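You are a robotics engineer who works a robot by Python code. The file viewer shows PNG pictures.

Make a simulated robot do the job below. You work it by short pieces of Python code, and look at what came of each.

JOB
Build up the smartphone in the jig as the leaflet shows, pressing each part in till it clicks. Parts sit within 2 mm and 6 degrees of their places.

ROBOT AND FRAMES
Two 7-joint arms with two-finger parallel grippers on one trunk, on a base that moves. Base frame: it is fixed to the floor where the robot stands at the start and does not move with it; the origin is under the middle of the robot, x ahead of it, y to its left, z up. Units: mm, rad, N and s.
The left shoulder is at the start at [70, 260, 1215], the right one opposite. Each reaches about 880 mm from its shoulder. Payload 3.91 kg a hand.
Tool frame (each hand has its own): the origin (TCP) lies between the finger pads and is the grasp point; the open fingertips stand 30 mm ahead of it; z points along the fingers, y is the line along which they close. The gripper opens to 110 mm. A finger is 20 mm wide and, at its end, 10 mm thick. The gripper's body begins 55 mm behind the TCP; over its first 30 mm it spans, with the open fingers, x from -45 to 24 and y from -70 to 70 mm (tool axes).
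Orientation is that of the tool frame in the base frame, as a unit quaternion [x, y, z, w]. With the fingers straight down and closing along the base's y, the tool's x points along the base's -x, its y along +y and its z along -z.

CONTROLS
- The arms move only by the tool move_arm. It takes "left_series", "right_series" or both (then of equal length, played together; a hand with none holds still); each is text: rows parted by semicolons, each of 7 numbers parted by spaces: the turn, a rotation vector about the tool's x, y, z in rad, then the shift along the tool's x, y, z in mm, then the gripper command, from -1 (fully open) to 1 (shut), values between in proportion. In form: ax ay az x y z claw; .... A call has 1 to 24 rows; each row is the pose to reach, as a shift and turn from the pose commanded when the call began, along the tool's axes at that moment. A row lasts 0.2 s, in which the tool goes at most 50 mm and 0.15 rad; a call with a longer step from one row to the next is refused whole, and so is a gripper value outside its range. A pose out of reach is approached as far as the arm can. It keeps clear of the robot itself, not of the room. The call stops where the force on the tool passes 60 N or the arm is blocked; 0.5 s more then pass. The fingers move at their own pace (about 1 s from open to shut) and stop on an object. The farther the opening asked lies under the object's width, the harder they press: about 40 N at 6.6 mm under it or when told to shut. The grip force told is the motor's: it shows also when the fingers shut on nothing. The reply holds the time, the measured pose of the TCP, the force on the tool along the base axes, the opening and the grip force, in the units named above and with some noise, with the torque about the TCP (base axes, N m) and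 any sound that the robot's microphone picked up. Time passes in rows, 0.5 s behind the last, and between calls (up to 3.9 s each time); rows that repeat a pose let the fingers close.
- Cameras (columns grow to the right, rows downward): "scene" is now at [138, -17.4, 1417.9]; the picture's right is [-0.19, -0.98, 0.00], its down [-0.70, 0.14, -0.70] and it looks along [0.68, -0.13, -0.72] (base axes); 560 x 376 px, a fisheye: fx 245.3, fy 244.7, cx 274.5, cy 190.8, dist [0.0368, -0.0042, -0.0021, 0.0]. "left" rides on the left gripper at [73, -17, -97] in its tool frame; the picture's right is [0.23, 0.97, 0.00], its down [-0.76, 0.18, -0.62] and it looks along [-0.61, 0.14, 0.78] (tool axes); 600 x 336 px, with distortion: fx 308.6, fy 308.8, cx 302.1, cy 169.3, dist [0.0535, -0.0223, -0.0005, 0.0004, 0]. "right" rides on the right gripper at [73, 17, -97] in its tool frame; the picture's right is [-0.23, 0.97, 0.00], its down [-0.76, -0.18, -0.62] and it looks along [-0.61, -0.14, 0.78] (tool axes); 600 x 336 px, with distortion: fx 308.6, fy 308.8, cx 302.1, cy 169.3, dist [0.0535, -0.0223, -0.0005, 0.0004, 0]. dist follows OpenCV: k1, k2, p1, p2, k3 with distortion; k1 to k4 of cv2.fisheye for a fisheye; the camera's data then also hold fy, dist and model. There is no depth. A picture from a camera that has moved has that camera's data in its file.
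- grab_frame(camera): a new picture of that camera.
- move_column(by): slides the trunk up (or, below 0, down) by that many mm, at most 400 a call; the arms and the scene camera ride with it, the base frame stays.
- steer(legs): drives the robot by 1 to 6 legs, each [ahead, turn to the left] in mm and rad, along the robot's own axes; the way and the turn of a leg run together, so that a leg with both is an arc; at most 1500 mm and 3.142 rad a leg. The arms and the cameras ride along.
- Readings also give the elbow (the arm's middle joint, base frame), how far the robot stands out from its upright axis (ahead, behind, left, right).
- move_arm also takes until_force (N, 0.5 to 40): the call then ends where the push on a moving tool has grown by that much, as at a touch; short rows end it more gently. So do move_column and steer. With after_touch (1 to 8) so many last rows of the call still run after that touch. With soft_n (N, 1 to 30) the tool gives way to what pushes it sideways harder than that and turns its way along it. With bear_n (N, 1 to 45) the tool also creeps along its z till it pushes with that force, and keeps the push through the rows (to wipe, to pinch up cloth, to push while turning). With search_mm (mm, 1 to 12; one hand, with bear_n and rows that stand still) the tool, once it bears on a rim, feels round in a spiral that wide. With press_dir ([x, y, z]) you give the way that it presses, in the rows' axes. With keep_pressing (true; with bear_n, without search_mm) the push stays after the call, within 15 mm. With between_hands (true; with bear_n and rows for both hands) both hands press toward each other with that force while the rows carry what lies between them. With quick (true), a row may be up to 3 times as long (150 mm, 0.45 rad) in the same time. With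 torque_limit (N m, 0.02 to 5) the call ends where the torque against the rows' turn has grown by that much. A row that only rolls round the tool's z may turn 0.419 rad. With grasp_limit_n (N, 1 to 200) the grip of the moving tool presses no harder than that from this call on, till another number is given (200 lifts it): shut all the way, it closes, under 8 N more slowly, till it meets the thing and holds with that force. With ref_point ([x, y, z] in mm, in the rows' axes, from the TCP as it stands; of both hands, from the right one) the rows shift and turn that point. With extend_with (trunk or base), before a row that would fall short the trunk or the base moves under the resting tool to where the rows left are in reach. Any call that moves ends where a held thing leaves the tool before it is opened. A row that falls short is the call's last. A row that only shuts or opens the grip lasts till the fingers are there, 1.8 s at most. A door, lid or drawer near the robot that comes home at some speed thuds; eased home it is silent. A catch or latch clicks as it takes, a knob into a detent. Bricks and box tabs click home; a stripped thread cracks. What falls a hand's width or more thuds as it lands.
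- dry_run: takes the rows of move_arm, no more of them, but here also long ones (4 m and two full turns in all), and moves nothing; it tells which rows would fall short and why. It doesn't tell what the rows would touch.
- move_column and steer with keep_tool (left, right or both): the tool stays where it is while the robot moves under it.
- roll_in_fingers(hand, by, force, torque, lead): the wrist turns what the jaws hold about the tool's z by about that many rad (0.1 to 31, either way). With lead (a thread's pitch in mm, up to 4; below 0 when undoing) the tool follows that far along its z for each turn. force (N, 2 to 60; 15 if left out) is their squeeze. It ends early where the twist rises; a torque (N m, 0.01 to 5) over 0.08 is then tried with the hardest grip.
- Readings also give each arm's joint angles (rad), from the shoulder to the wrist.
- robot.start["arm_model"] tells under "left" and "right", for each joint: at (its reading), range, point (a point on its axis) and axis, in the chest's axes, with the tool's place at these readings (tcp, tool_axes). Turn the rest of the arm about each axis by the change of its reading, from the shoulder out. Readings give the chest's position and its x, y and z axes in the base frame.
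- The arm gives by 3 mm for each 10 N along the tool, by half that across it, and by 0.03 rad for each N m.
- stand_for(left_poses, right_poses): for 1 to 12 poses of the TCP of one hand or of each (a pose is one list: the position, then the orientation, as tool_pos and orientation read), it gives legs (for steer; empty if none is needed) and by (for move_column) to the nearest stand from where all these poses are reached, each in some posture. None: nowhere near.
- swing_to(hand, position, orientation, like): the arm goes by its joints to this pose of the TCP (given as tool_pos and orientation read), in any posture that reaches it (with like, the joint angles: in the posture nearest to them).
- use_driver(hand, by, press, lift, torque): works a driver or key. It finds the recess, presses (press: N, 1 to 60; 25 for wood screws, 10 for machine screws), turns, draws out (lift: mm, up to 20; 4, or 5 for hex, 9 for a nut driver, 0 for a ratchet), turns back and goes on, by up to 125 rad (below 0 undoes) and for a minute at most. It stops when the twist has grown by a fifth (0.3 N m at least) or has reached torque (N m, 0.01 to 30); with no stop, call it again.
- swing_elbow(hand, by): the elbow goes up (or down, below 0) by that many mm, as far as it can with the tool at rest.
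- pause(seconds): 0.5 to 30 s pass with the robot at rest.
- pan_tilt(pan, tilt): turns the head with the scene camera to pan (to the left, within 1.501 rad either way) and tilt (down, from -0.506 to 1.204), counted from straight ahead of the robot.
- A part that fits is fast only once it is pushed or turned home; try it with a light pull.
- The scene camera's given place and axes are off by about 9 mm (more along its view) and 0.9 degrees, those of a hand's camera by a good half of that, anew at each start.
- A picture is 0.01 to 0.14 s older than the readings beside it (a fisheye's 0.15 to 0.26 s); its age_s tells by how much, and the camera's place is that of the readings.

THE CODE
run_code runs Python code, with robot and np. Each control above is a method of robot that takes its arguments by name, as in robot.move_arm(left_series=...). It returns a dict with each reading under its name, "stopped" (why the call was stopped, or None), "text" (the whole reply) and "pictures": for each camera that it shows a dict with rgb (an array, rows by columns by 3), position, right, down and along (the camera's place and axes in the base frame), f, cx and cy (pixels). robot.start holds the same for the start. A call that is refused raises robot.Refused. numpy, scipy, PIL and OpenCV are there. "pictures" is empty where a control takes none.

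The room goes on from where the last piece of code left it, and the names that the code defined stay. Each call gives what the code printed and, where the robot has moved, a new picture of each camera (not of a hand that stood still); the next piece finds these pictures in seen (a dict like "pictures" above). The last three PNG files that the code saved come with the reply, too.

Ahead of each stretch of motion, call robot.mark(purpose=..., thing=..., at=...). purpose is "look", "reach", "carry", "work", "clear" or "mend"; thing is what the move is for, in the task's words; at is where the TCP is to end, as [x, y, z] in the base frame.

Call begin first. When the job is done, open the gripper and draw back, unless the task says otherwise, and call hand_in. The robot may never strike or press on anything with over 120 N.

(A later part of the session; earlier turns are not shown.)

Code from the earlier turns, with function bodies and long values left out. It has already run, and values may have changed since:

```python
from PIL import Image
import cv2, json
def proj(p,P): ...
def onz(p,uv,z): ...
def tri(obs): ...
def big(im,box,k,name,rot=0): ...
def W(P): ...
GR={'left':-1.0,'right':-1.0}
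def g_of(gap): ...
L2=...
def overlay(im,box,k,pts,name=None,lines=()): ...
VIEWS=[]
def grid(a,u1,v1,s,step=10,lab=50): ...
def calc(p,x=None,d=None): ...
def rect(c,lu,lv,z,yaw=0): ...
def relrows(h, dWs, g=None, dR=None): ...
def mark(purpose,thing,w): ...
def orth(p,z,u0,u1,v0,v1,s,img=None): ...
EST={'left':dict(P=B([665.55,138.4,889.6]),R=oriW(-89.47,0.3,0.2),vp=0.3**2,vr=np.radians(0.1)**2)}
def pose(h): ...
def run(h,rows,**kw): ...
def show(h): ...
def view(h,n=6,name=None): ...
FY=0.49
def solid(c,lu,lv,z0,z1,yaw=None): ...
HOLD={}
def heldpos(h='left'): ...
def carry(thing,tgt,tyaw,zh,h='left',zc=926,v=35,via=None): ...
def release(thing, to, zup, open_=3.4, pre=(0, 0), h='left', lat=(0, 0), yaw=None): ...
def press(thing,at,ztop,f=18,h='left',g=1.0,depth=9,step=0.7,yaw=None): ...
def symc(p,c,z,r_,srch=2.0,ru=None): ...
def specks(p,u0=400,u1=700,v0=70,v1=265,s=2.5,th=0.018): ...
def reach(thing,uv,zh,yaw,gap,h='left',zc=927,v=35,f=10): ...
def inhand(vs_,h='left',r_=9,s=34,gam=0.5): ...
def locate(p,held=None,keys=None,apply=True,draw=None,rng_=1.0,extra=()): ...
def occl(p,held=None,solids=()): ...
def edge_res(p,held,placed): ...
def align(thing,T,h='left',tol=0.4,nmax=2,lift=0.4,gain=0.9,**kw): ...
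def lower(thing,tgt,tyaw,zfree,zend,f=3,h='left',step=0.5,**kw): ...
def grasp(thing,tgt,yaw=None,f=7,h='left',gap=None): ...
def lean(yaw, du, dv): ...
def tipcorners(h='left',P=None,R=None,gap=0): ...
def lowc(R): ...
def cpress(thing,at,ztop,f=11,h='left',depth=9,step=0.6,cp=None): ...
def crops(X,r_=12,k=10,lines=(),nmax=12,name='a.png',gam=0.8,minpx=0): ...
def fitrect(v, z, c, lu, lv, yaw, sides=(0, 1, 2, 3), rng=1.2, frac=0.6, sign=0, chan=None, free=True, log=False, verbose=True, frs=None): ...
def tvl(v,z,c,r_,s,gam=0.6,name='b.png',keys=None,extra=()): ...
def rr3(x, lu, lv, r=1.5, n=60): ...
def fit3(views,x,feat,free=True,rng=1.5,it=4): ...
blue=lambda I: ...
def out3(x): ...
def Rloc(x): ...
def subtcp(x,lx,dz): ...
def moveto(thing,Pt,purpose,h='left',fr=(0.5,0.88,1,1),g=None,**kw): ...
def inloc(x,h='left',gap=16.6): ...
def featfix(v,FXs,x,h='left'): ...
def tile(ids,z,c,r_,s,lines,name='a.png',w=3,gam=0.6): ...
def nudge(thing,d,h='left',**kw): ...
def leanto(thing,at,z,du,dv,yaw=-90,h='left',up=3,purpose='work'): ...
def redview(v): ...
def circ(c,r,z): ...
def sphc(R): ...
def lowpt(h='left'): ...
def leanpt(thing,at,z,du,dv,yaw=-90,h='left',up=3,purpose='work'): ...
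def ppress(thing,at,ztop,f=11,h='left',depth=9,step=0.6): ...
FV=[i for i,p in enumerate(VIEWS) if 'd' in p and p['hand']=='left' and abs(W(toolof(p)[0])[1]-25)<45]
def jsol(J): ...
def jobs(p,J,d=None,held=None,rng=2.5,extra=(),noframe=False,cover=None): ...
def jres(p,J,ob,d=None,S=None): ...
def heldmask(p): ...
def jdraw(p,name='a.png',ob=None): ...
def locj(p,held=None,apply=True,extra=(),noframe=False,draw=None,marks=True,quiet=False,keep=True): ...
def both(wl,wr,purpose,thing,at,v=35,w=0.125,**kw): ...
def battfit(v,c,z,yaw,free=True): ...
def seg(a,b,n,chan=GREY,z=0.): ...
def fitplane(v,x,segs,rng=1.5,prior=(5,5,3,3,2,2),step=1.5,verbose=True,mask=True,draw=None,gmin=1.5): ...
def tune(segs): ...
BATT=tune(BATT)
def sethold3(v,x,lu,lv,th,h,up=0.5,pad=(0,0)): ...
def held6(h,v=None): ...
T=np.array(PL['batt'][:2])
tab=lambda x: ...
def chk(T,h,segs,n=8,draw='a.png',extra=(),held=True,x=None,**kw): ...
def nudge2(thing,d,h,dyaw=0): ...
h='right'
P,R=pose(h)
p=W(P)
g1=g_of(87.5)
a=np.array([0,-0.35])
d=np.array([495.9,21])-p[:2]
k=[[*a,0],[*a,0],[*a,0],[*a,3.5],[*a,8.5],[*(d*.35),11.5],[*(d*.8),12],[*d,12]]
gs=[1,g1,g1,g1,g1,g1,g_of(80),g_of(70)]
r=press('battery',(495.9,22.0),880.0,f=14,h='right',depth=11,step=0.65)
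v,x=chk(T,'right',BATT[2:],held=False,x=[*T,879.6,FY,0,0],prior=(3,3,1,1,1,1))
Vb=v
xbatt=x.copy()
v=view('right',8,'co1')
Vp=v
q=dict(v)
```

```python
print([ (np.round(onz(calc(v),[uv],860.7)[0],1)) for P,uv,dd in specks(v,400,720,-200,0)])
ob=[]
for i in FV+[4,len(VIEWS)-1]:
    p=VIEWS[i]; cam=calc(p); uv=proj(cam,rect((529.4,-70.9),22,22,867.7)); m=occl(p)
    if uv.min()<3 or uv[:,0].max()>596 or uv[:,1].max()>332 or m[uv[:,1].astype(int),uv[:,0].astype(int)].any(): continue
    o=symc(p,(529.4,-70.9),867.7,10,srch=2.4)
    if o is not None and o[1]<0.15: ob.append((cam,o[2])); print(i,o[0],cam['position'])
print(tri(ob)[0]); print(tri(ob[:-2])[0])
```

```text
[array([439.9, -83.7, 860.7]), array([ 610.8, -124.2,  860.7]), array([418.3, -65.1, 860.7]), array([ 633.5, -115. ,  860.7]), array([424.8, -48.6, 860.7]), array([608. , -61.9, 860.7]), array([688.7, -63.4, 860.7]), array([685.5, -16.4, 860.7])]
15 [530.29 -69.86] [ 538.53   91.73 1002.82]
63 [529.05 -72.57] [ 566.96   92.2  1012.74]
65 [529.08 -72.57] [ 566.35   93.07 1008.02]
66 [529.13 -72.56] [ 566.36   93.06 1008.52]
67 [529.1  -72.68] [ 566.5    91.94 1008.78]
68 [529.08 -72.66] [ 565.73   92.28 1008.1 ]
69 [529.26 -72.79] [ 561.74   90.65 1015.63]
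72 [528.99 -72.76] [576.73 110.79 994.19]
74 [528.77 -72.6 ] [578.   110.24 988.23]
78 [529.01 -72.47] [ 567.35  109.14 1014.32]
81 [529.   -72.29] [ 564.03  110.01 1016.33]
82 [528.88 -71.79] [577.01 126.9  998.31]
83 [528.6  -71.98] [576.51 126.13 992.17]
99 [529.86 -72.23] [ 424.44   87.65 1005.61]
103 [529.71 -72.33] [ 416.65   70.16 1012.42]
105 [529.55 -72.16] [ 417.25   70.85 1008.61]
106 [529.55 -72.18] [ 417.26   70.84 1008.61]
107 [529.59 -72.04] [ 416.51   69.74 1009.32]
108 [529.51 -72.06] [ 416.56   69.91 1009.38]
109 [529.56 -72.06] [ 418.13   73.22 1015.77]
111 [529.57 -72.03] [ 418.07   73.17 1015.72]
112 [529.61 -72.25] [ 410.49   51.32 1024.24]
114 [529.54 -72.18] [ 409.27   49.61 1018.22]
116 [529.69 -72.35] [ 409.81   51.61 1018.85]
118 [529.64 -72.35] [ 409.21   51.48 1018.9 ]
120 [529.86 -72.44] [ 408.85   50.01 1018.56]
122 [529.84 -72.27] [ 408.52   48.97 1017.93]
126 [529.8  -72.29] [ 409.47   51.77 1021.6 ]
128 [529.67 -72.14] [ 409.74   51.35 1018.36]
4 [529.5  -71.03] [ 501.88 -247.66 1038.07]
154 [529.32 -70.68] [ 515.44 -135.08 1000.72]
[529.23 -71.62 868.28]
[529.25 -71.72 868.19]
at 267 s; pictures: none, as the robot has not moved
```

```python
xc=fitrect(Vp,868.3,(529.35,-70.95),44,36,0.3,sign=-1,frac=0.7,sides=(0,1,2,3))
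grasp('coil',(xc[0],xc[1],896.7),yaw=90+xc[2],f=8,h='right')
v=view('right',8,'co2'); Vg=v
lu,lv=xc[3],xc[4]; ORG=(1,0,-1)
COIL=[seg((lu/2,-lv/2+4),(lu/2,lv/2-4),(-1,0)),seg((-lu/2,-lv/2+4),(-lu/2,lv/2-4),(1,0)),seg((-lu/2+4,lv/2),(lu/2-4,lv/2),(0,-1))]
for a in np.arange(0,2*np.pi,np.pi/12):
    n=np.array([np.cos(a),np.sin(a)]); t=np.array([-n[1],n[0]]); COIL+=[seg(n*16.3-t*.5,n*16.3+t*.5,n,ORG),seg(n*7.3-t*.5,n*7.3+t*.5,-n,ORG)]
x0=fitplane(Vp,[xc[0],xc[1],868.3,xc[2],0,0],COIL,prior=(5,5,.01,3,.01,.01),rng=0.8); COIL=tune(COIL)
xg=fitplane(Vg,x0,COIL,rng=1.0,draw='a.png')
```

```text
rect c [529.22 -71.23] yaw 0.42 size [44.3  36.48] n [21 25 14 25] rms 0.07
right W [529.14 -71.17 896.68] ypr [89.93 -0.25 -0.04] inn [-0.42  0.28 -0.08] F [0.2, 0.1, 0.1] gap 43.4 gf 7.3 t 269.2 
plane [529.25 -71.02 868.3    0.41   0.    -0.  ] n 155 rms 0.11
plane [529.11 -70.7  868.47  -0.34   1.15   0.31] n 123 rms 0.04
at 269 s; pictures: scene, right, a.png
```

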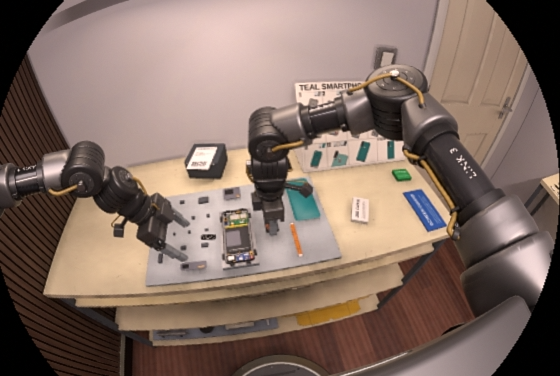

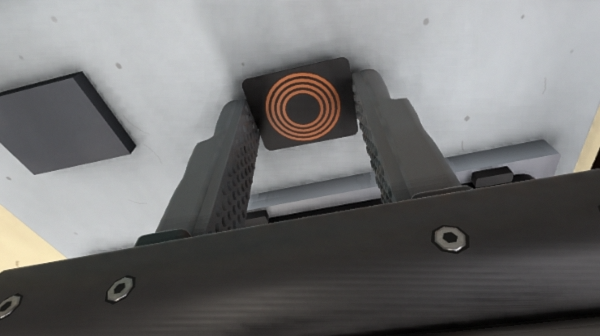

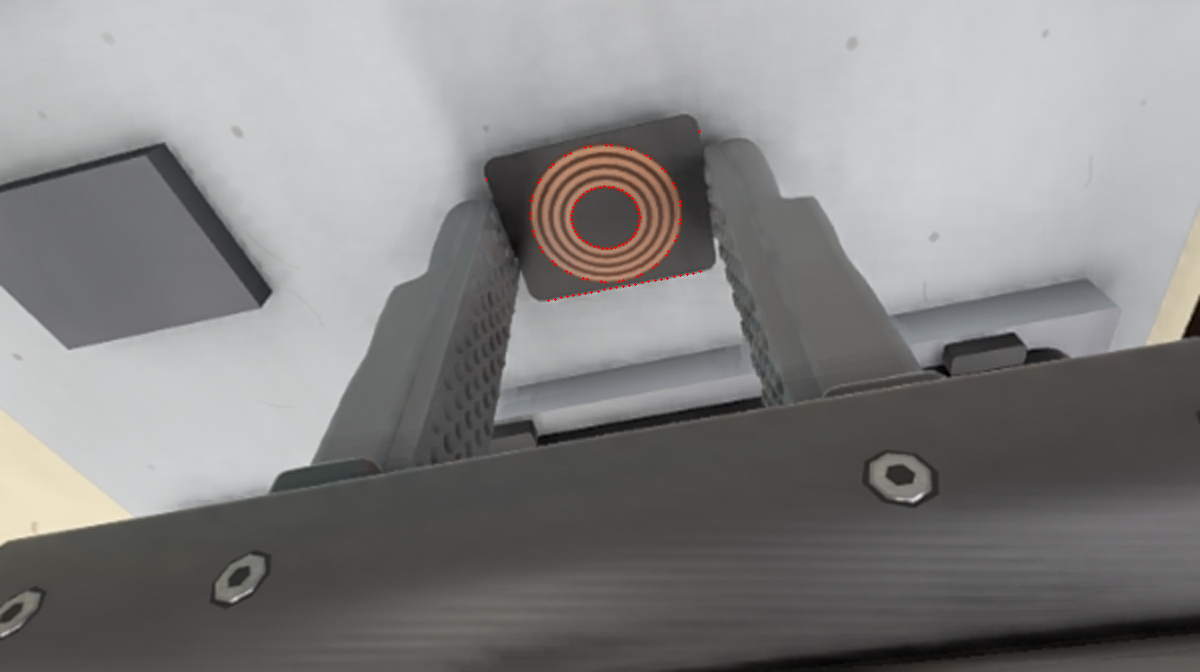

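```python
xg[4]=0.3
sethold3(Vg,xg,44.2,36.2,0.8,'right')
T=np.array([496.25,34.9])
carry('coil',T,FY+0.1,916,h='right',zc=926)
v,x=chk(T,'right',COIL,prior=(3,3,1,2,.5,.5))
def relbatt(v,x,hide=True):
    q=dict(v)
    xb=fitplane(v,xbatt,[BATT[i] for i in (2,3,4,8)]+[seg((-15,-7.7),(15,-7.7),(0,-1))],prior=(2,2,.01,.1,.01,.01),rng=1.2,verbose=False)
    pc=xb[:2]+Rloc(xb)[:2,:2]@[0.6,11.04]; print('batt',xb[:4],fitplane.res,'patch centre',pc,'coil-patch',x[:2]-pc,'yaw %.2f'%(x[3]-xb[3])); return pc
pc=relbatt(v,x)
```

```text
in hand [-0.35  0.05 28.22] rel yaw -90.27
right W [496.3   33.06 915.53] ypr [90.87 -0.04  0.01] inn [-0.02 -2.5  -0.79] F [0.0, -0.1, -0.8] gap 43.4 gf 7.9 t 270.9 
jig fix n 59 marks 2 rms 0.15 d [-1.16 -0.16 -0.44] [-0.01  0.03  0.28] sd [0.1  0.1  0.07]
right W [495.14  32.89 915.09] ypr [91.15 -0.03  0.04] inn [-0.02 -2.5  -0.79] F [0.0, -0.1, -0.8] gap 43.4 gf 7.9 t 270.9 
plane [495.04  33.1  887.12   1.62   0.87  -0.86] n 110 rms 0.15
err [-1.21 -1.8 ] yaw err 1.13
batt [495.76  23.81 879.02   0.6 ] {np.int64(0): (np.float64(0.01), 21), np.int64(1): (np.float64(0.01), 21), np.int64(3): (np.float64(0.02), 2), np.int64(4): (np.float64(-0.0), 21)} patch centre [496.25  34.85] coil-patch [-1.2  -1.75] yaw 1.02
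at 271 s; pictures: scene, right, a.png
```

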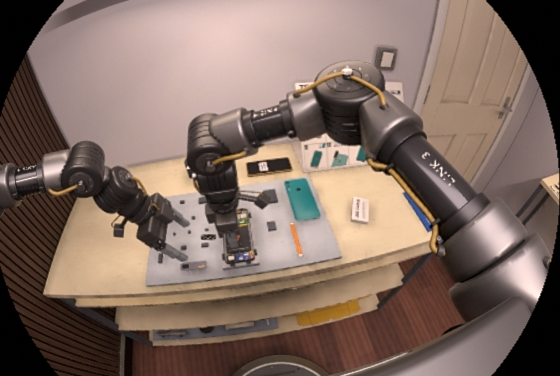

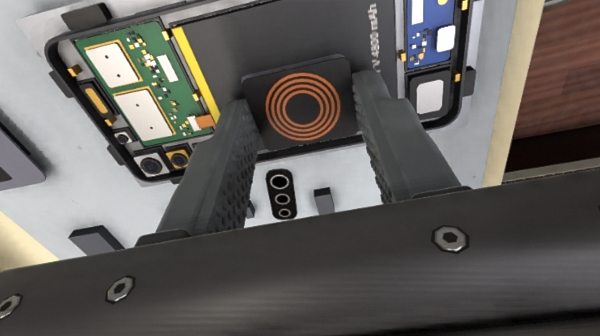

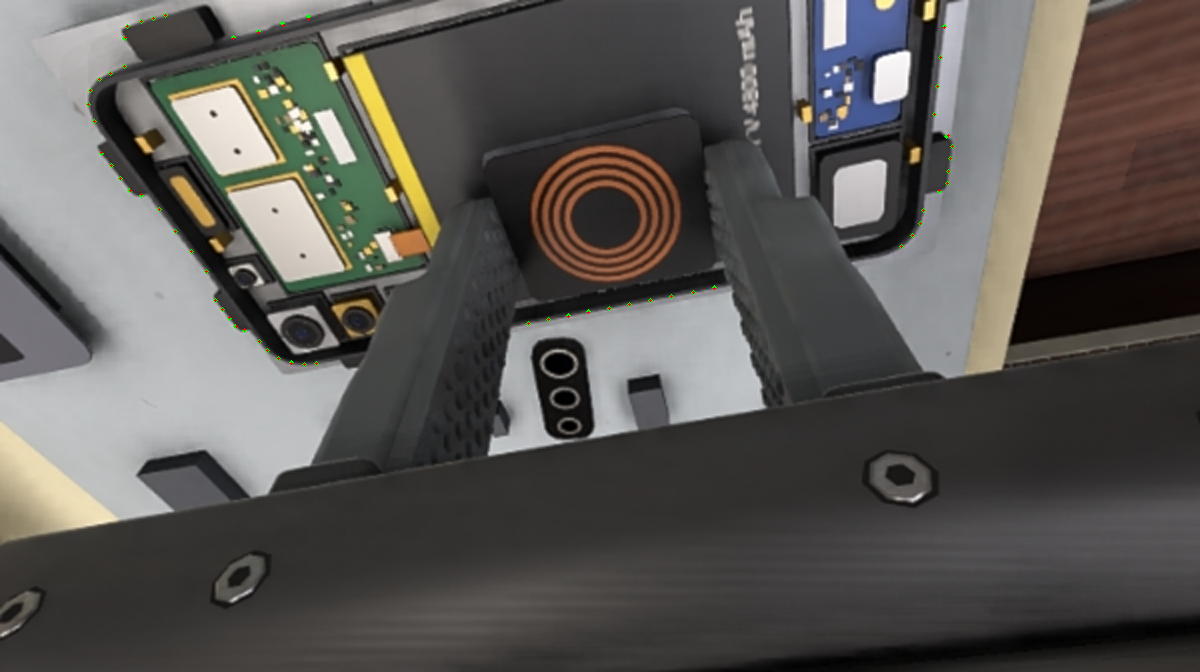

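```python
T=pc.copy(); print(held6('right'))
lower('coil',T,heldpos('right')[1],881.0,876.5,f=2.5,h='right')
v=view('right',8); locj(v,HOLD['right']['box']); show('right')
x=fitplane(v,held6('right'),COIL[3:],prior=(3,3,1,.01,.3,.3)); print(held6('right'))
xb=fitplane(v,xbatt,[BATT[i] for i in (2,3,4,8)],prior=(2,2,.01,.1,.01,.01),rng=1.2); print('err',x[:2]-T)
c=calc(v); overlay(np.clip((v['f32']/255)**0.5*255,0,255).astype(np.uint8),(220,35,390,170),7,[],'a.png',lines=[proj(c,rect(T,45.3,37.5,879.1,0.6))])
```

```text
[495.06  33.25 886.87   0.87   0.38   0.09]
right W [496.29  34.46 909.41] ypr [91.1  -0.06  0.03] inn [-0.15 -0.15  0.02] F [0.3, -0.5, 0.4] gap 43.4 gf 7.8 t 273.0 STOP stopped in row 8 (right hand): the force on the tool changed
jig fix n 54 marks 2 rms 0.16 d [-0.21  0.76  0.08] [0.05 0.07 0.11] sd [0.1  0.1  0.06]
right W [496.08  35.22 909.49] ypr [91.2  -0.11  0.1 ] inn [-0.15 -0.15  0.02] F [0.3, -0.5, 0.4] gap 43.4 gf 7.8 t 273.0 STOP stopped in row 8 (right hand): the force on the tool changed
plane [495.98  35.61 881.3    0.93   1.06   0.08] n 96 rms 0.03
[495.97  35.62 881.28   0.93   0.45   0.18]
plane [495.8   23.75 879.02   0.6   -0.03   0.16] n 44 rms 0.02
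err [-0.27  0.75]
at 273 s; pictures: scene, right, a.png
```

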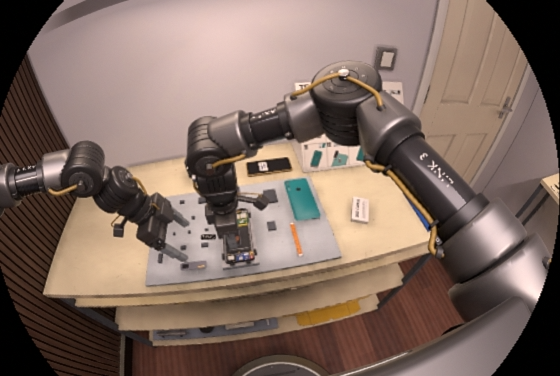

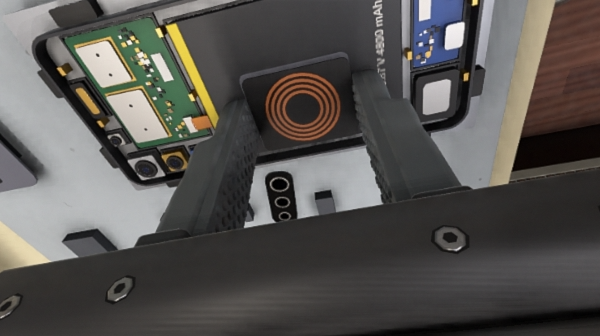

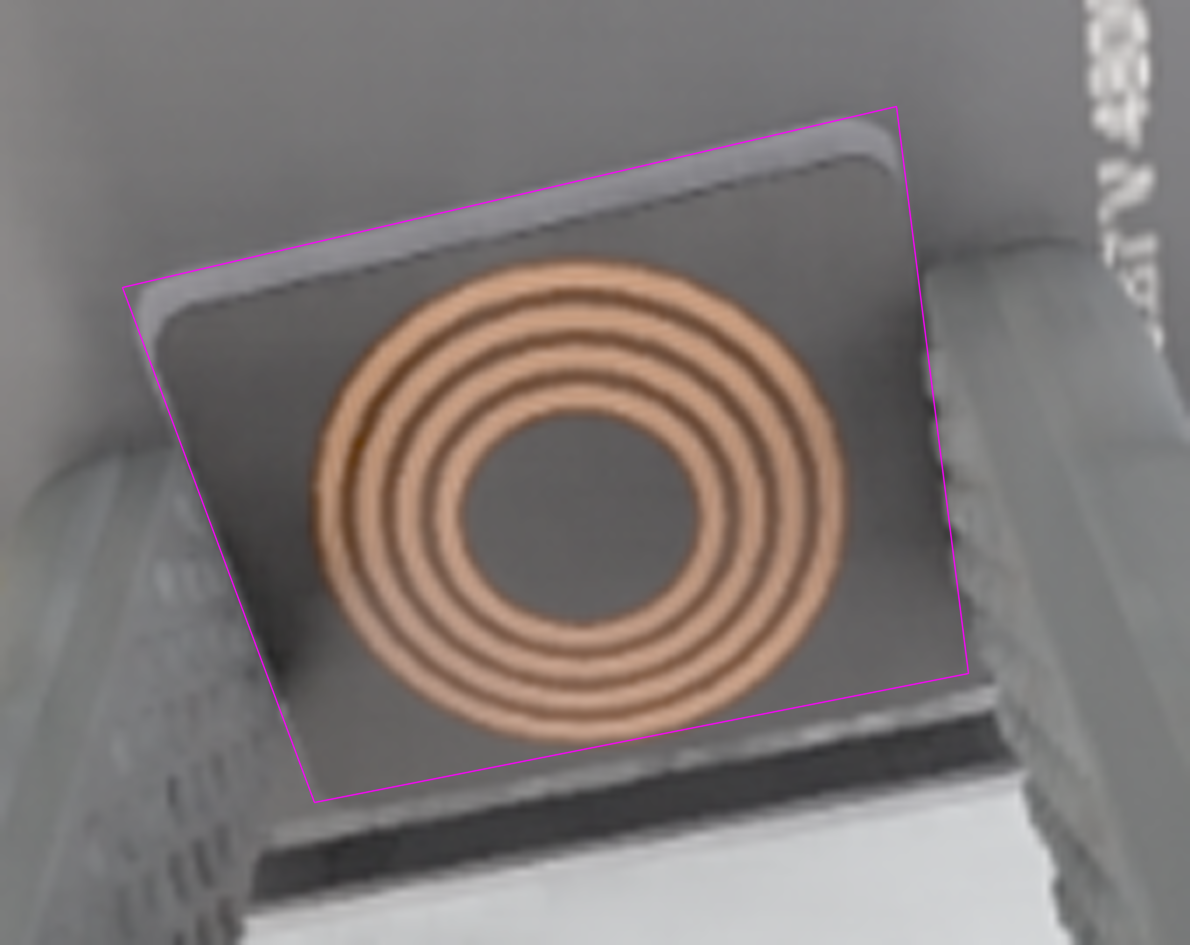

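```python
nudge2('coil',(0.15,-0.95,0.2),'right')
v=view('right',8); locj(v,HOLD['right']['box']); show('right')
x=fitplane(v,held6('right'),COIL[3:],prior=(3,3,1,.01,.3,.3)); print('err',x[:2]-T)
c=calc(v); overlay(np.clip((v['f32']/255)**0.5*255,0,255).astype(np.uint8),(220,35,390,170),7,[],'a.png',lines=[proj(c,rect(T,45.3,37.5,879.1,0.6))])
```

```text
jig fix n 55 marks 2 rms 0.15 d [-0.19  0.59 -0.29] [0.03 0.02 0.04] sd [0.09 0.09 0.06]
right W [496.07  34.67 909.5 ] ypr [91.19 -0.16  0.1 ] inn [ 0.23 -1.09  0.55] F [0.4, -0.3, 0.5] gap 43.4 gf 7.7 t 273.7 
plane [495.97  35.08 881.3    0.92   1.04   0.12] n 96 rms 0.03
err [-0.27  0.23]
at 274 s; pictures: scene, a.png
```

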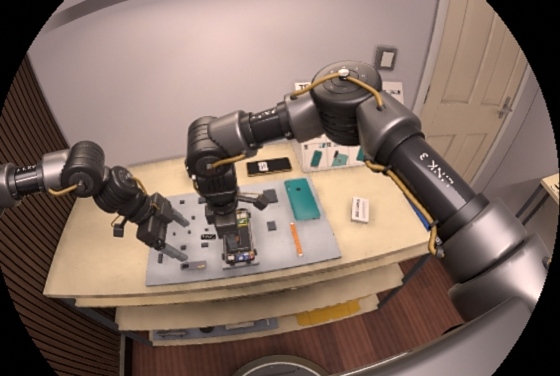

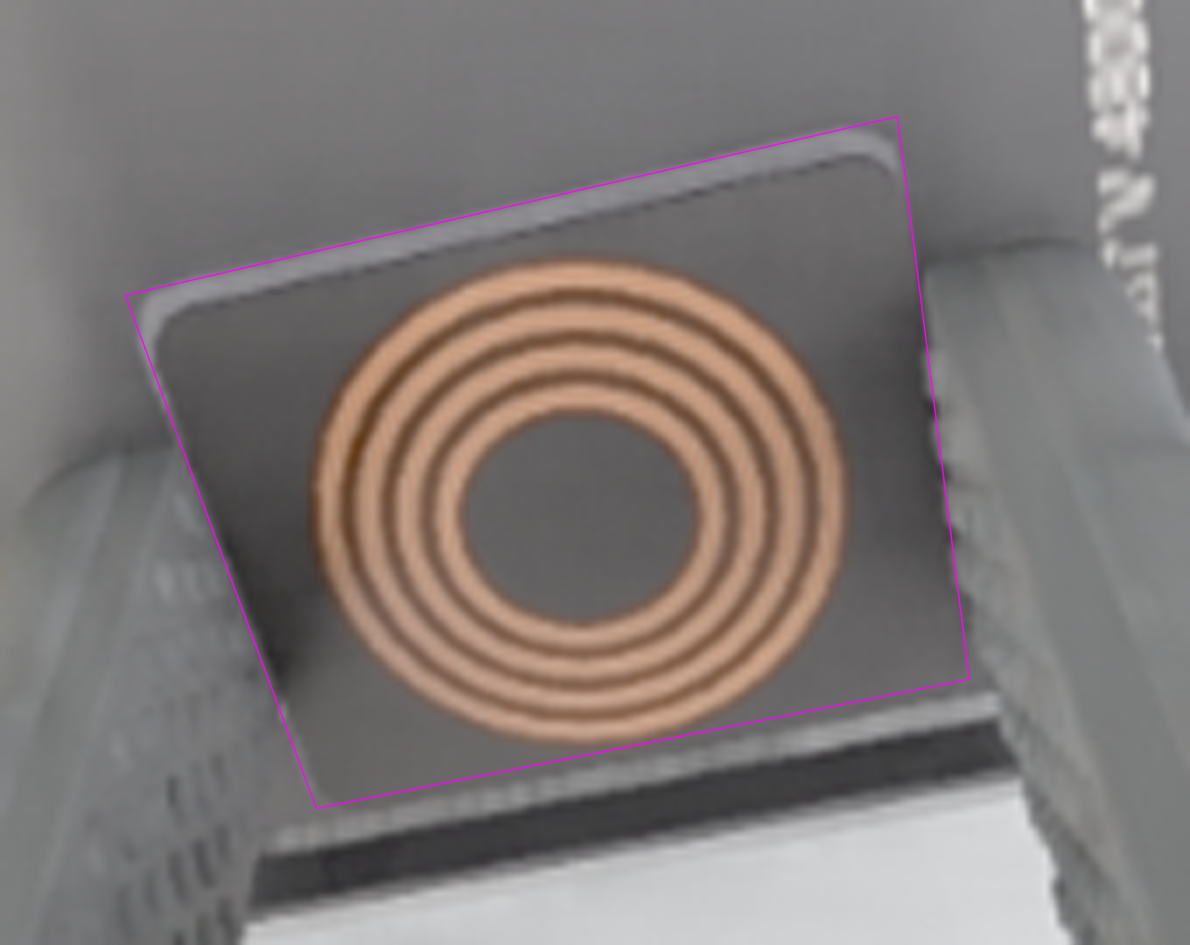

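```python
release('coil',(496.2,34.5),888,open_=4.0,h='right')
v=view('right',8); locj(v); show('right')
x=fitplane(v,[*T,880.4,0.9,0,0],COIL[3:],prior=(3,3,1,.01,.5,.5)); print('err',x[:2]-T); xcoil0=x.copy()
c=calc(v); overlay(np.clip((v['f32']/255)**0.5*255,0,255).astype(np.uint8),(220,30,390,165),7,[],'a.png',lines=[proj(c,rect(T,45.3,37.5,879.1,0.6))])
```

```text
right W [496.21  34.38 917.88] ypr [91.13 -0.15  0.08] inn [ 0.03 -0.61 -0.59] F [-0.4, 0.3, 0.1] gap 47.4 gf 0.0 t 275.1 
jig fix n 51 marks 2 rms 0.15 d [-0.4   0.19 -0.15] [0.02 0.01 0.01] sd [0.11 0.11 0.07]
right W [495.8   34.57 917.74] ypr [91.14 -0.17  0.08] inn [ 0.03 -0.61 -0.59] F [-0.4, 0.3, 0.1] gap 47.4 gf 0.0 t 275.1 
plane [496.18  34.92 881.28   0.9   -0.06   0.11] n 96 rms 0.02
err [-0.06  0.07]
at 275 s; pictures: scene, right, a.png
```

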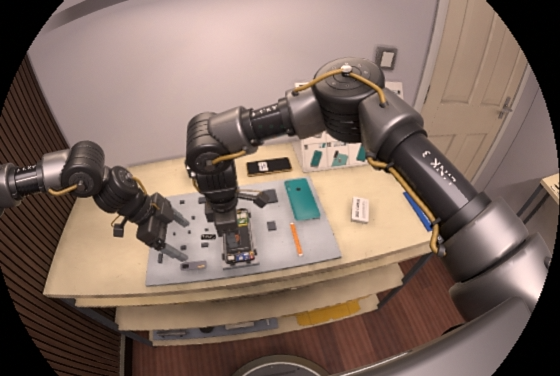

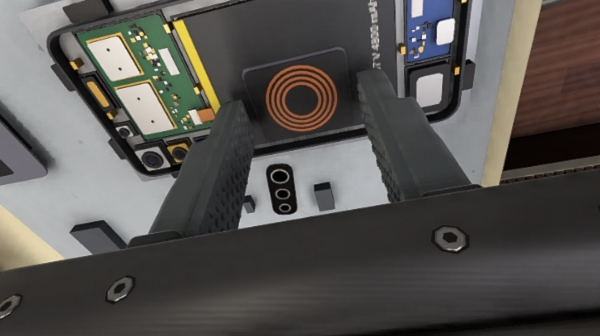

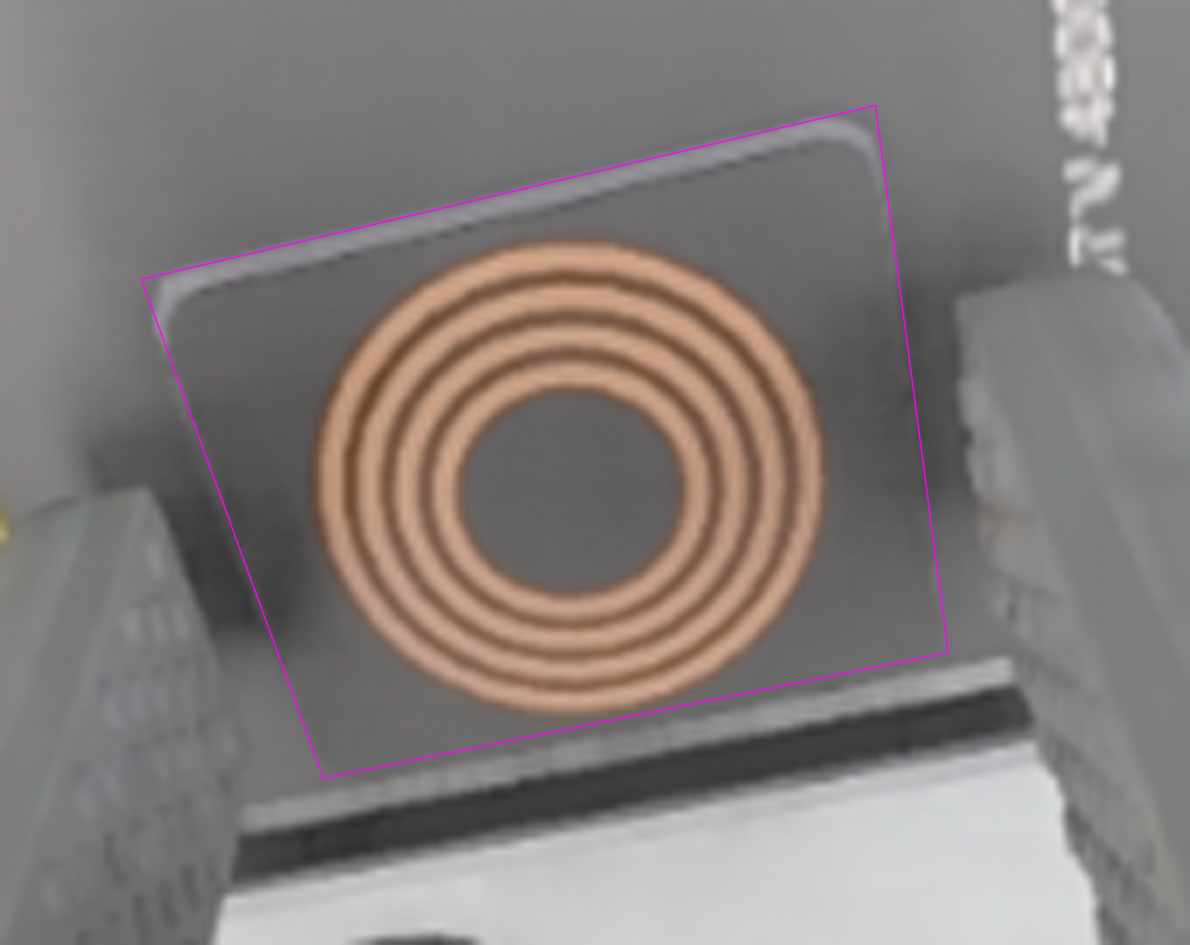

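```python
r=press('coil',(496.2,34.7),881.2,f=10,h='right',depth=11,step=0.55); print(r.get('heard'))
v=view('right',8); locj(v); show('right'); EST['right']['vp']=.3**2
xb=fitplane(v,xbatt,[BATT[i] for i in (2,3,4,8)],prior=(2,.3,1,.1,.01,.01),rng=1.2)
```

```text
>> heard: snap
right W [496.46  34.55 909.47] ypr [91.14 -0.17  0.08] inn [ 1.23 -0.71  1.27] F [1.4, -0.1, 0.5] gap 0.0 gf 12.9 t 282.2 STOP stopped in row 19 (right hand): the force on the tool change
snap
jig fix n 71 marks 3 rms 0.13 d [ 0.32 -0.02  0.74] [-0.15  0.11  0.05] sd [0.1  0.11 0.06]
right W [496.78  34.53 910.21] ypr [91.19 -0.03  0.19] inn [ 1.23 -0.71  1.27] F [1.4, -0.1, 0.5] gap 0.0 gf 12.9 t 282.2 STOP stopped in row 19 (right hand): the force on the tool change
plane [495.63  23.75 879.42   0.56  -0.03   0.16] n 69 rms 0.02
at 282 s; pictures: scene, right
```

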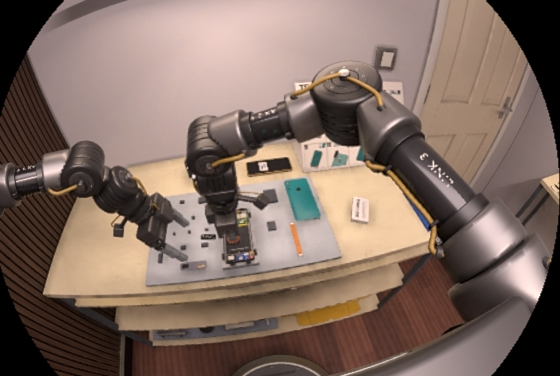

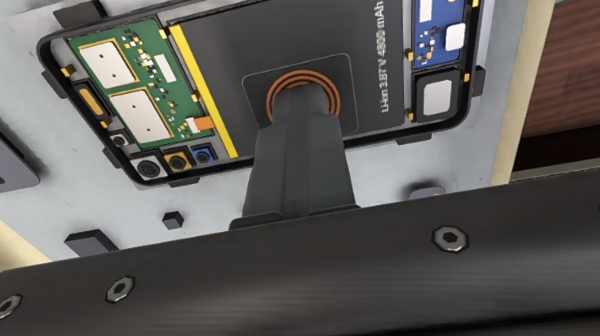

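```python
ids=[]
for i,p in enumerate(VIEWS):
    c=calc(p); m=occl(p); n=0
    for X in ((445,-125,868),(490,-125,868),(540,-125,868)):
        d=np.array(X)-c['position']; uv=proj(c,[X])[0]
        if d@c['along']>0.5*np.linalg.norm(d) and 5<uv[0]<595 and 5<uv[1]<331 and not m[int(uv[1]),int(uv[0])]: n+=1
    if n==3: ids.append(i); print(i,p['hand'],c['position'],'d' in p)
ims=[]
for i in ids[:1]+ids[-1:]+[j for j in ids if j in (72,83,74,15)]:
    p=VIEWS[i]; q=dict(p); q['rgb']=np.clip((p['f32']/255)**0.7*255,0,255).astype(np.uint8); a=grid(orth(q,868,420,570,-150,-105,6),570,-105,6,step=5,lab=10).copy(); cv2.putText(a,str(i),(60,a.shape[0]-10),0,0.7,(0,255,0),2); ims.append(a)
Image.fromarray(np.hstack(ims)).save('a.png')
big(L2['rgb'],(240,45,480,180),5,'b.png')
```

```text
72 left [576.73 110.79 994.19] True
74 left [578.   110.24 988.23] True
82 left [577.01 126.9  998.31] True
83 left [576.51 126.13 992.17] True
148 left [464.61 272.15 998.29] True
150 left [464.15 272.13 999.08] True
at 282 s; pictures: a.png, b.png
```

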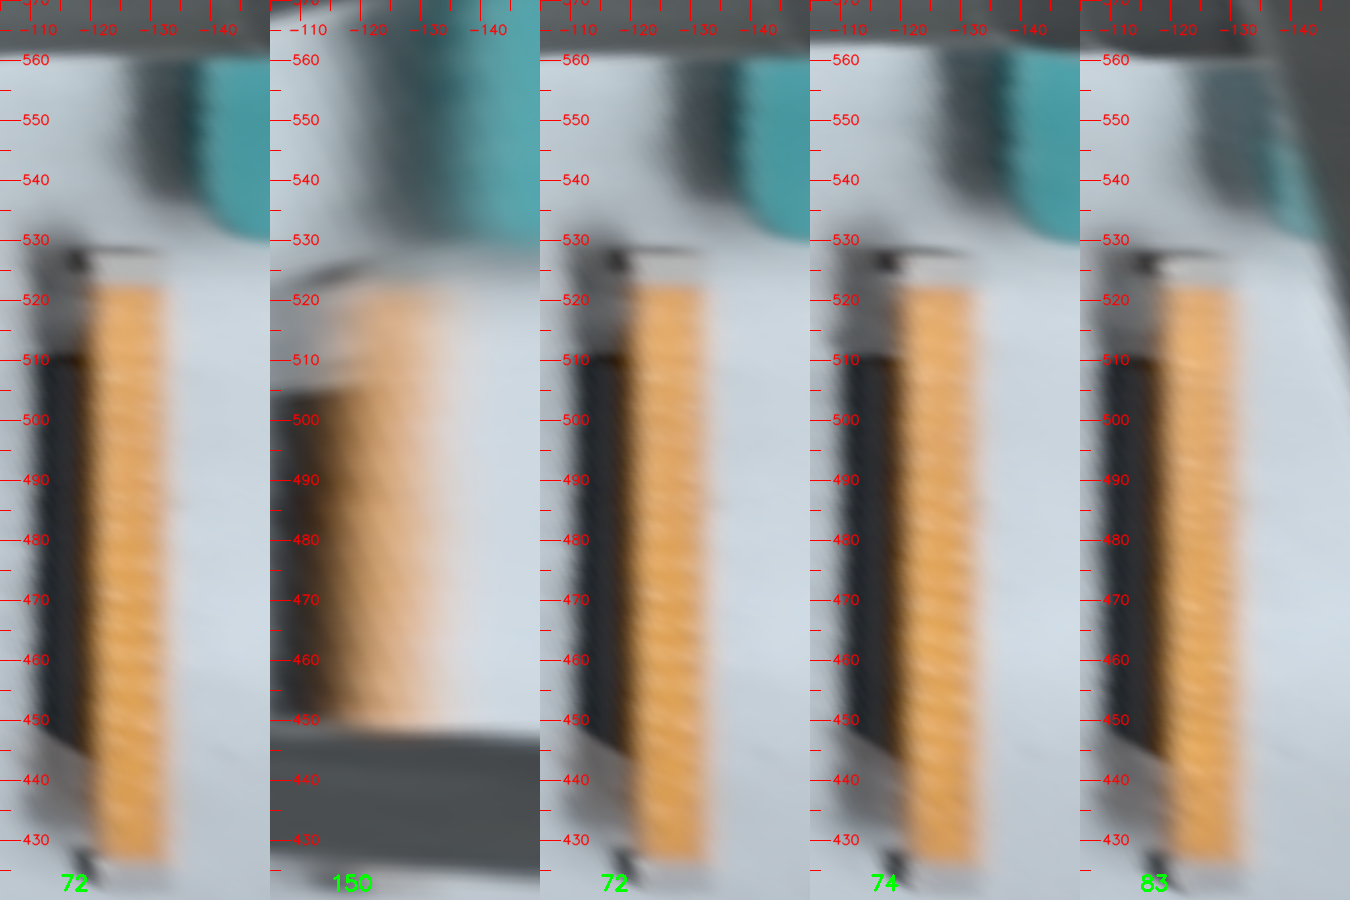

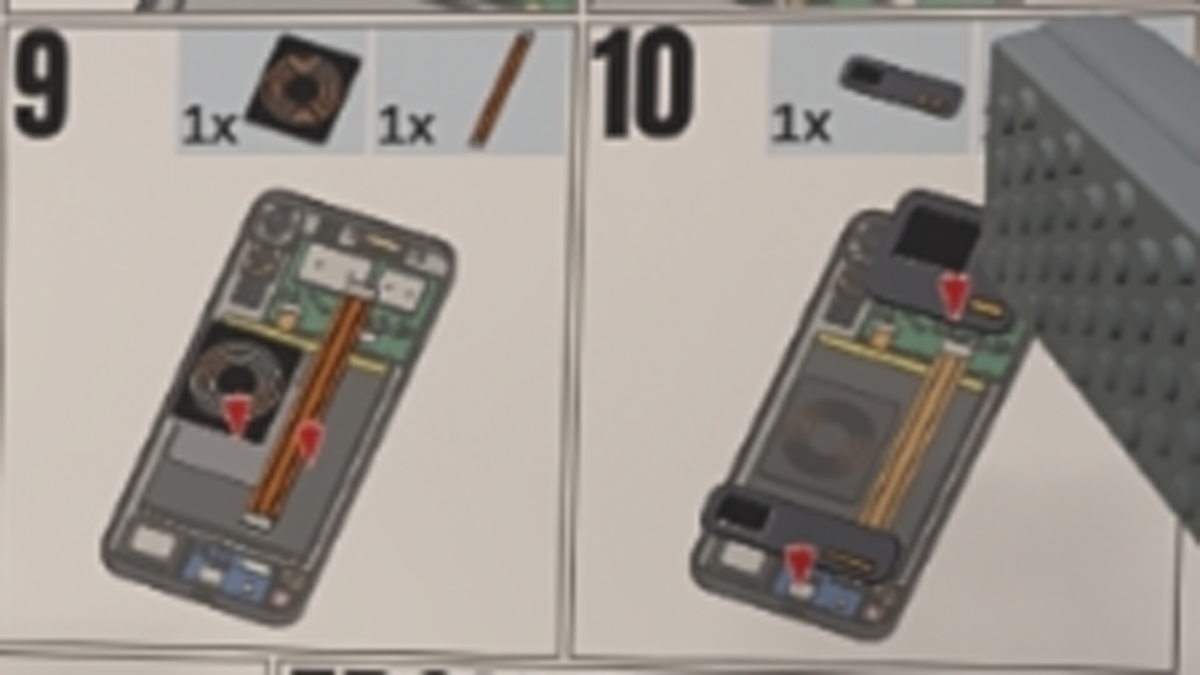

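```python
for p in (Vb,v,VIEWS[138],VIEWS[142],VIEWS[109]):
    o=[]
    for c,lv_ in (((547.6,7.44,877.65),10.5),((444.9,6.2,877.65),11.5)):
        try: o.append(fitrect(p,c[2],c[:2],4.3,lv_,FY,sign=1,frac=0.55,verbose=False))
        except Exception as e: o.append(None)
    print(p['hand'],o)
reach('flex',(483,-125),910,180,26,h='right',f=8)
v=view('right',8,'fl1'); Vp=v
Image.fromarray(np.clip((v['f32']/255)**0.8*255,0,255).astype(np.uint8)).resize((1200,672),Image.LANCZOS).save('a.png')
q=dict(v); q['rgb']=np.clip((v['f32']/255)**0.8*255,0,255).astype(np.uint8)
Image.fromarray(grid(orth(q,868,415,545,-145,-105,9),545,-105,9,step=1,lab=10)).save('b.png')
```

```text
right [array([547.56,   7.57,   0.65,   4.11,  11.06]), array([444.92,   6.57,   0.95,   4.09,  11.09])]
right [array([547.59,   7.49,   0.63,   4.11,  11.09]), array([445.02,   6.2 ,  -0.41,   4.1 ,  11.5 ])]
left [array([547.65,   7.55,  -0.19,   4.32,  11.29]), array([444.9 ,   6.24,   0.08,   4.38,  11.51])]
code123:19: RuntimeWarning: invalid value encountered in scalar divide
  w=np.clip(g-0.6*g[j],0,None)*(abs(os_-os_[j])<0.7); ob.append((s,x[:2]+t*q+n*(hn+(w*os_).sum()/w.sum())))
left [array([547.72,   7.27,   0.51,   4.2 ,  11.14]), None]
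left [array([547.62,   7.47,  -0.46,   4.34,  11.24]), array([444.85,   6.33,   0.55,   4.44,  11.38])]
right W [ 483.05 -125.68  909.4 ] ypr [179.76   0.34  -0.22] inn [ 0.07 -0.86 -0.76] F [-0.7, 0.8, -0.6] gap 26.1 gf 0.1 t 285.9
at 286 s; pictures: scene, right, a.png, b.png
```

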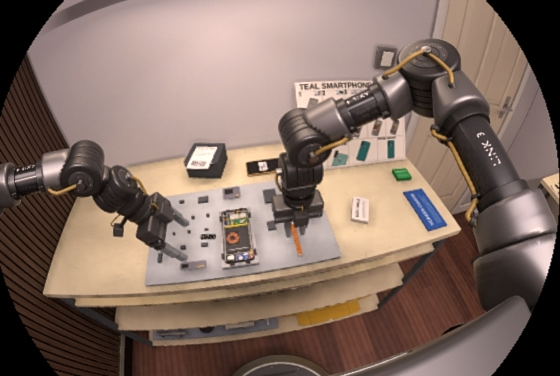

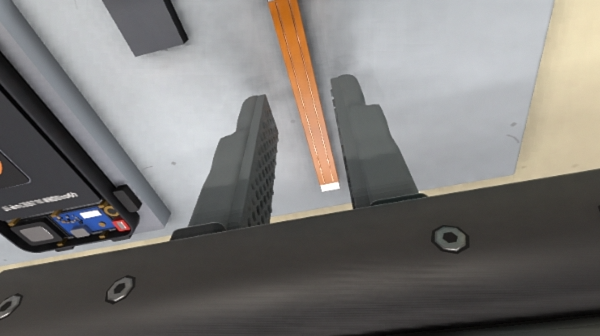

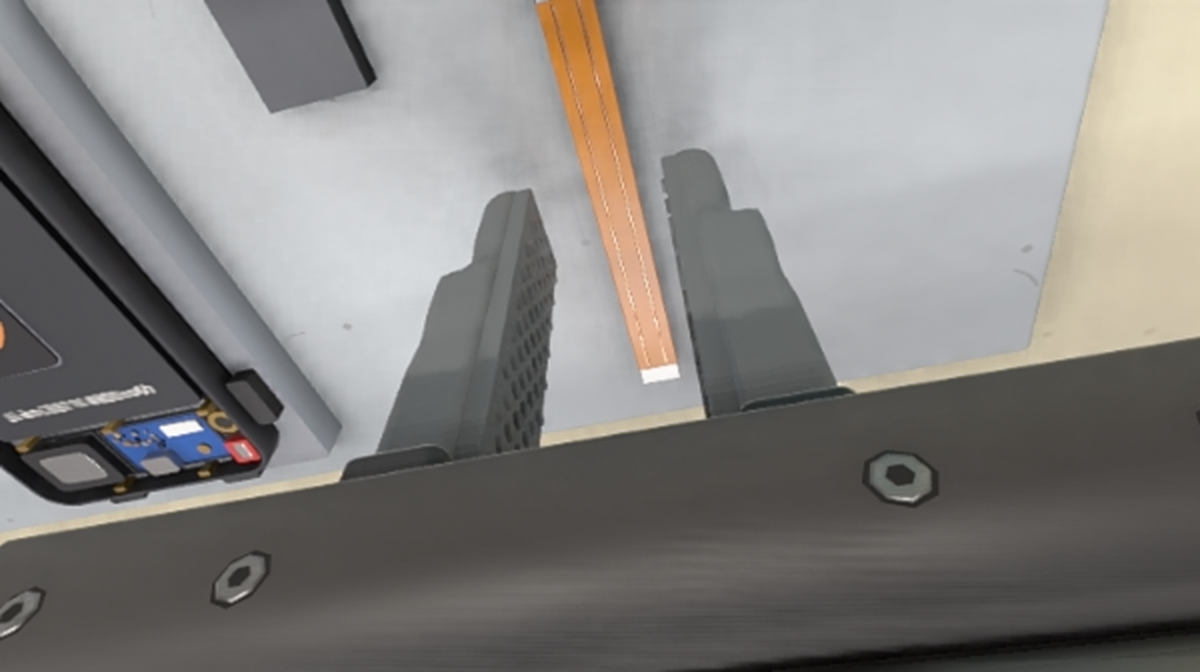

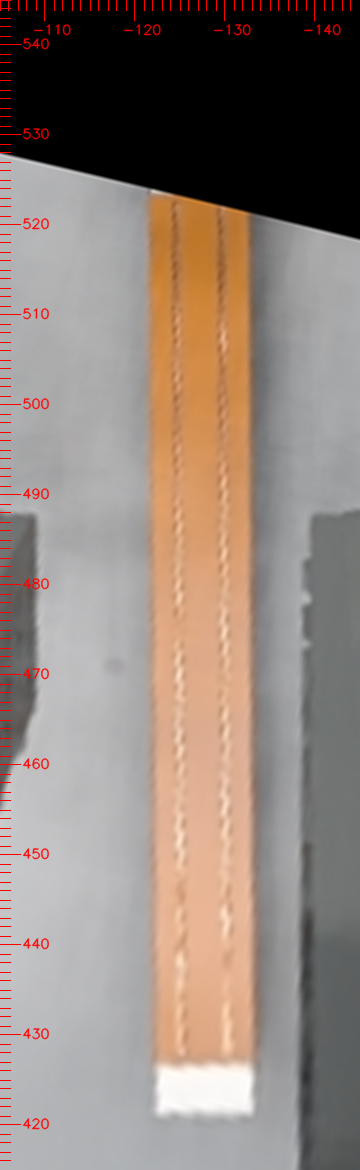

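```python
locj(v,draw='a.png'); show('right')
print([ (np.round(onz(calc(v),[uv],860.7)[0],1)) for P,uv,dd in specks(v,400,720,-200,0)])
FLEX=[seg((-45,5.5),(45,5.5),(0,1),ORG),seg((-45,-5.5),(45,-5.5),(0,-1),ORG),seg((-48.3,-4),(-48.3,4),(-1,0),ORG),seg((-53.8,-4),(-53.8,4),(-1,0)),seg((48.3,3),(48.3,4.5),(1,0),ORG)]
for z in (867.3,867.8,868.3):
    x0=fitplane(v,[475,-127.4,z,0.4,0,0],FLEX,prior=(5,5,.01,3,.01,.01),rng=1.5); print(fitplane.res)
for i in (72,74,82,83):
    xl=fitplane(VIEWS[i],[x0[0],x0[1],867.8,x0[3],0,0],FLEX[:2],prior=(.01,.01,3,.01,.01,.01),rng=2.5)
```

```text
jig fix n 46 marks 1 rms 0.40 d [-0.79  0.89  0.03] [-0.3  -0.38  0.23] sd [0.68 0.47 0.75]
right W [ 482.27 -124.79  909.43] ypr [180.     0.72   0.07] inn [ 0.07 -0.86 -0.76] F [-0.7, 0.8, -0.6] gap 26.1 gf 0.1 t 285.9 
[array([537.1, -44.2, 860.7]), array([ 489.1, -142.6,  860.7]), array([ 492.6, -102. ,  860.7]), array([ 489. , -109.1,  860.7]), array([456.3, -43.4, 860.7])]
plane [ 474.23 -126.76  867.3     0.65   -0.      0.  ] n 133 rms 0.07
{np.int64(0): (np.float64(0.15), 61), np.int64(1): (np.float64(0.15), 60), np.int64(2): (np.float64(0.07), 6), np.int64(3): (np.float64(-0.09), 6)}
plane [ 474.67 -126.8   867.8     0.65   -0.      0.  ] n 133 rms 0.07
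{np.int64(0): (np.float64(0.13), 61), np.int64(1): (np.float64(0.13), 60), np.int64(2): (np.float64(0.08), 6), np.int64(3): (np.float64(-0.1), 6)}
plane [ 475.11 -126.84  868.3     0.65   -0.      0.  ] n 133 rms 0.07
{np.int64(0): (np.float64(0.11), 61), np.int64(1): (np.float64(0.11), 60), np.int64(2): (np.float64(0.09), 6), np.int64(3): (np.float64(-0.11), 6)}
plane [ 475.11 -126.83  867.78    0.64   -0.1    -1.85] n 122 rms 0.20
plane [ 475.11 -126.83  867.82    0.64   -0.03   -1.75] n 122 rms 0.20
plane [ 475.11 -126.83  866.93    0.65   -0.     -1.77] n 122 rms 0.19
plane [ 475.11 -126.83  867.09    0.65   -0.     -1.71] n 122 rms 0.22
at 286 s; pictures: a.png
```

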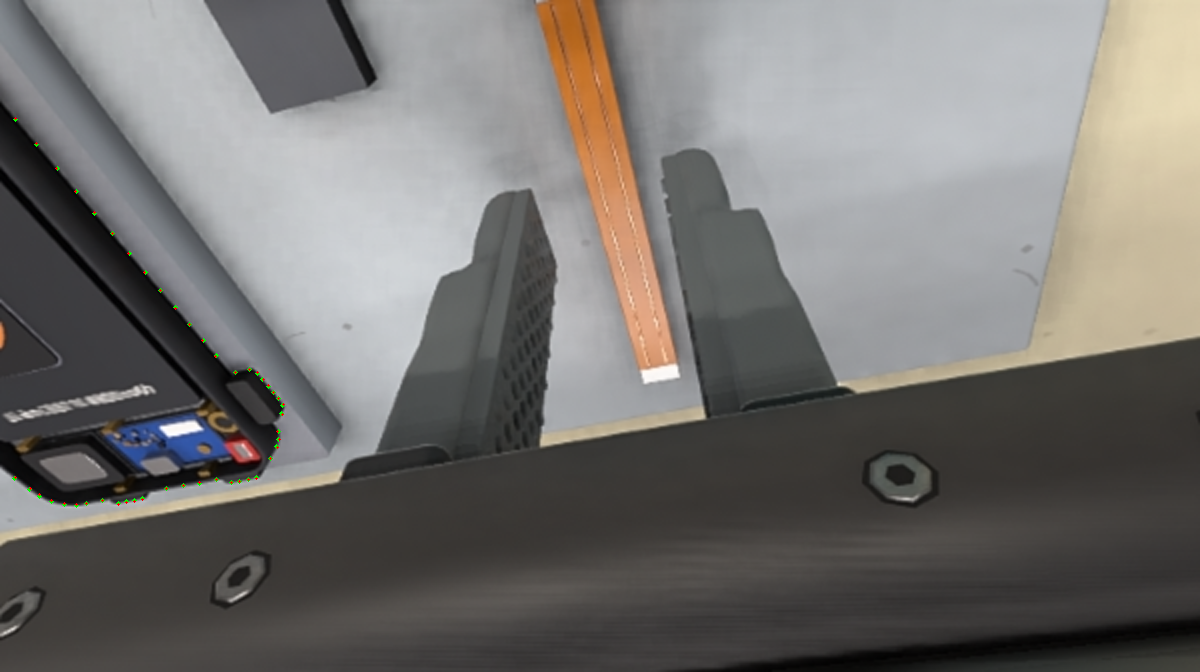

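```python
x0=fitplane(Vp,[474.7,-126.8,867.7,0.65,0,0],FLEX,prior=(5,5,.01,3,.01,.01),rng=1.0); FLEX=tune(FLEX); xf0=x0.copy()
def grasp2(thing,tgt,dyaw,h,f,gap=None,g1=None):
    P,R=pose(h); d=np.array(tgt,float)-W(P); g0=GR[h]; g1=g0 if g1 is None else g_of(g1); rv=np.array([0,0,np.radians(dyaw)])
    k=[np.r_[d[:2]*.7,d[2]*0.3],np.r_[d[:2],d[2]*0.7],d,d,d]
    mark('reach',thing,tgt); r=run(h,relrows(h,k,g=[g0,g1,g1,g1,1.0 if gap is None else g_of(gap)],dR=[rv]*5),grasp_limit_n=f); show(h); return r
grasp2('flex',(490.5,-126.62,896.0),0.55,'right',7,g1=19)
v=view('right',8,'fl2'); Vg=v
Image.fromarray(np.clip((v['f32']/255)**0.8*255,0,255).astype(np.uint8)).resize((1200,672),Image.LANCZOS).save('a.png')
q=dict(v); q['rgb']=np.clip((v['f32']/255)**0.8*255,0,255).astype(np.uint8)
Image.fromarray(grid(orth(q,867.7,465,540,-142,-112,14),540,-112,14,step=1,lab=5)).save('b.png')
```

```text
plane [ 474.58 -126.79  867.7     0.65   -0.      0.  ] n 133 rms 0.07
right W [ 490.39 -126.78  895.97] ypr [-179.48    0.65    0.01] inn [-0.49 -0.72 -0.13] F [-0.1, 0.4, 0.2] gap 10.3 gf 9.2 t 288.4
at 288 s; pictures: scene, right, a.png, b.png
```

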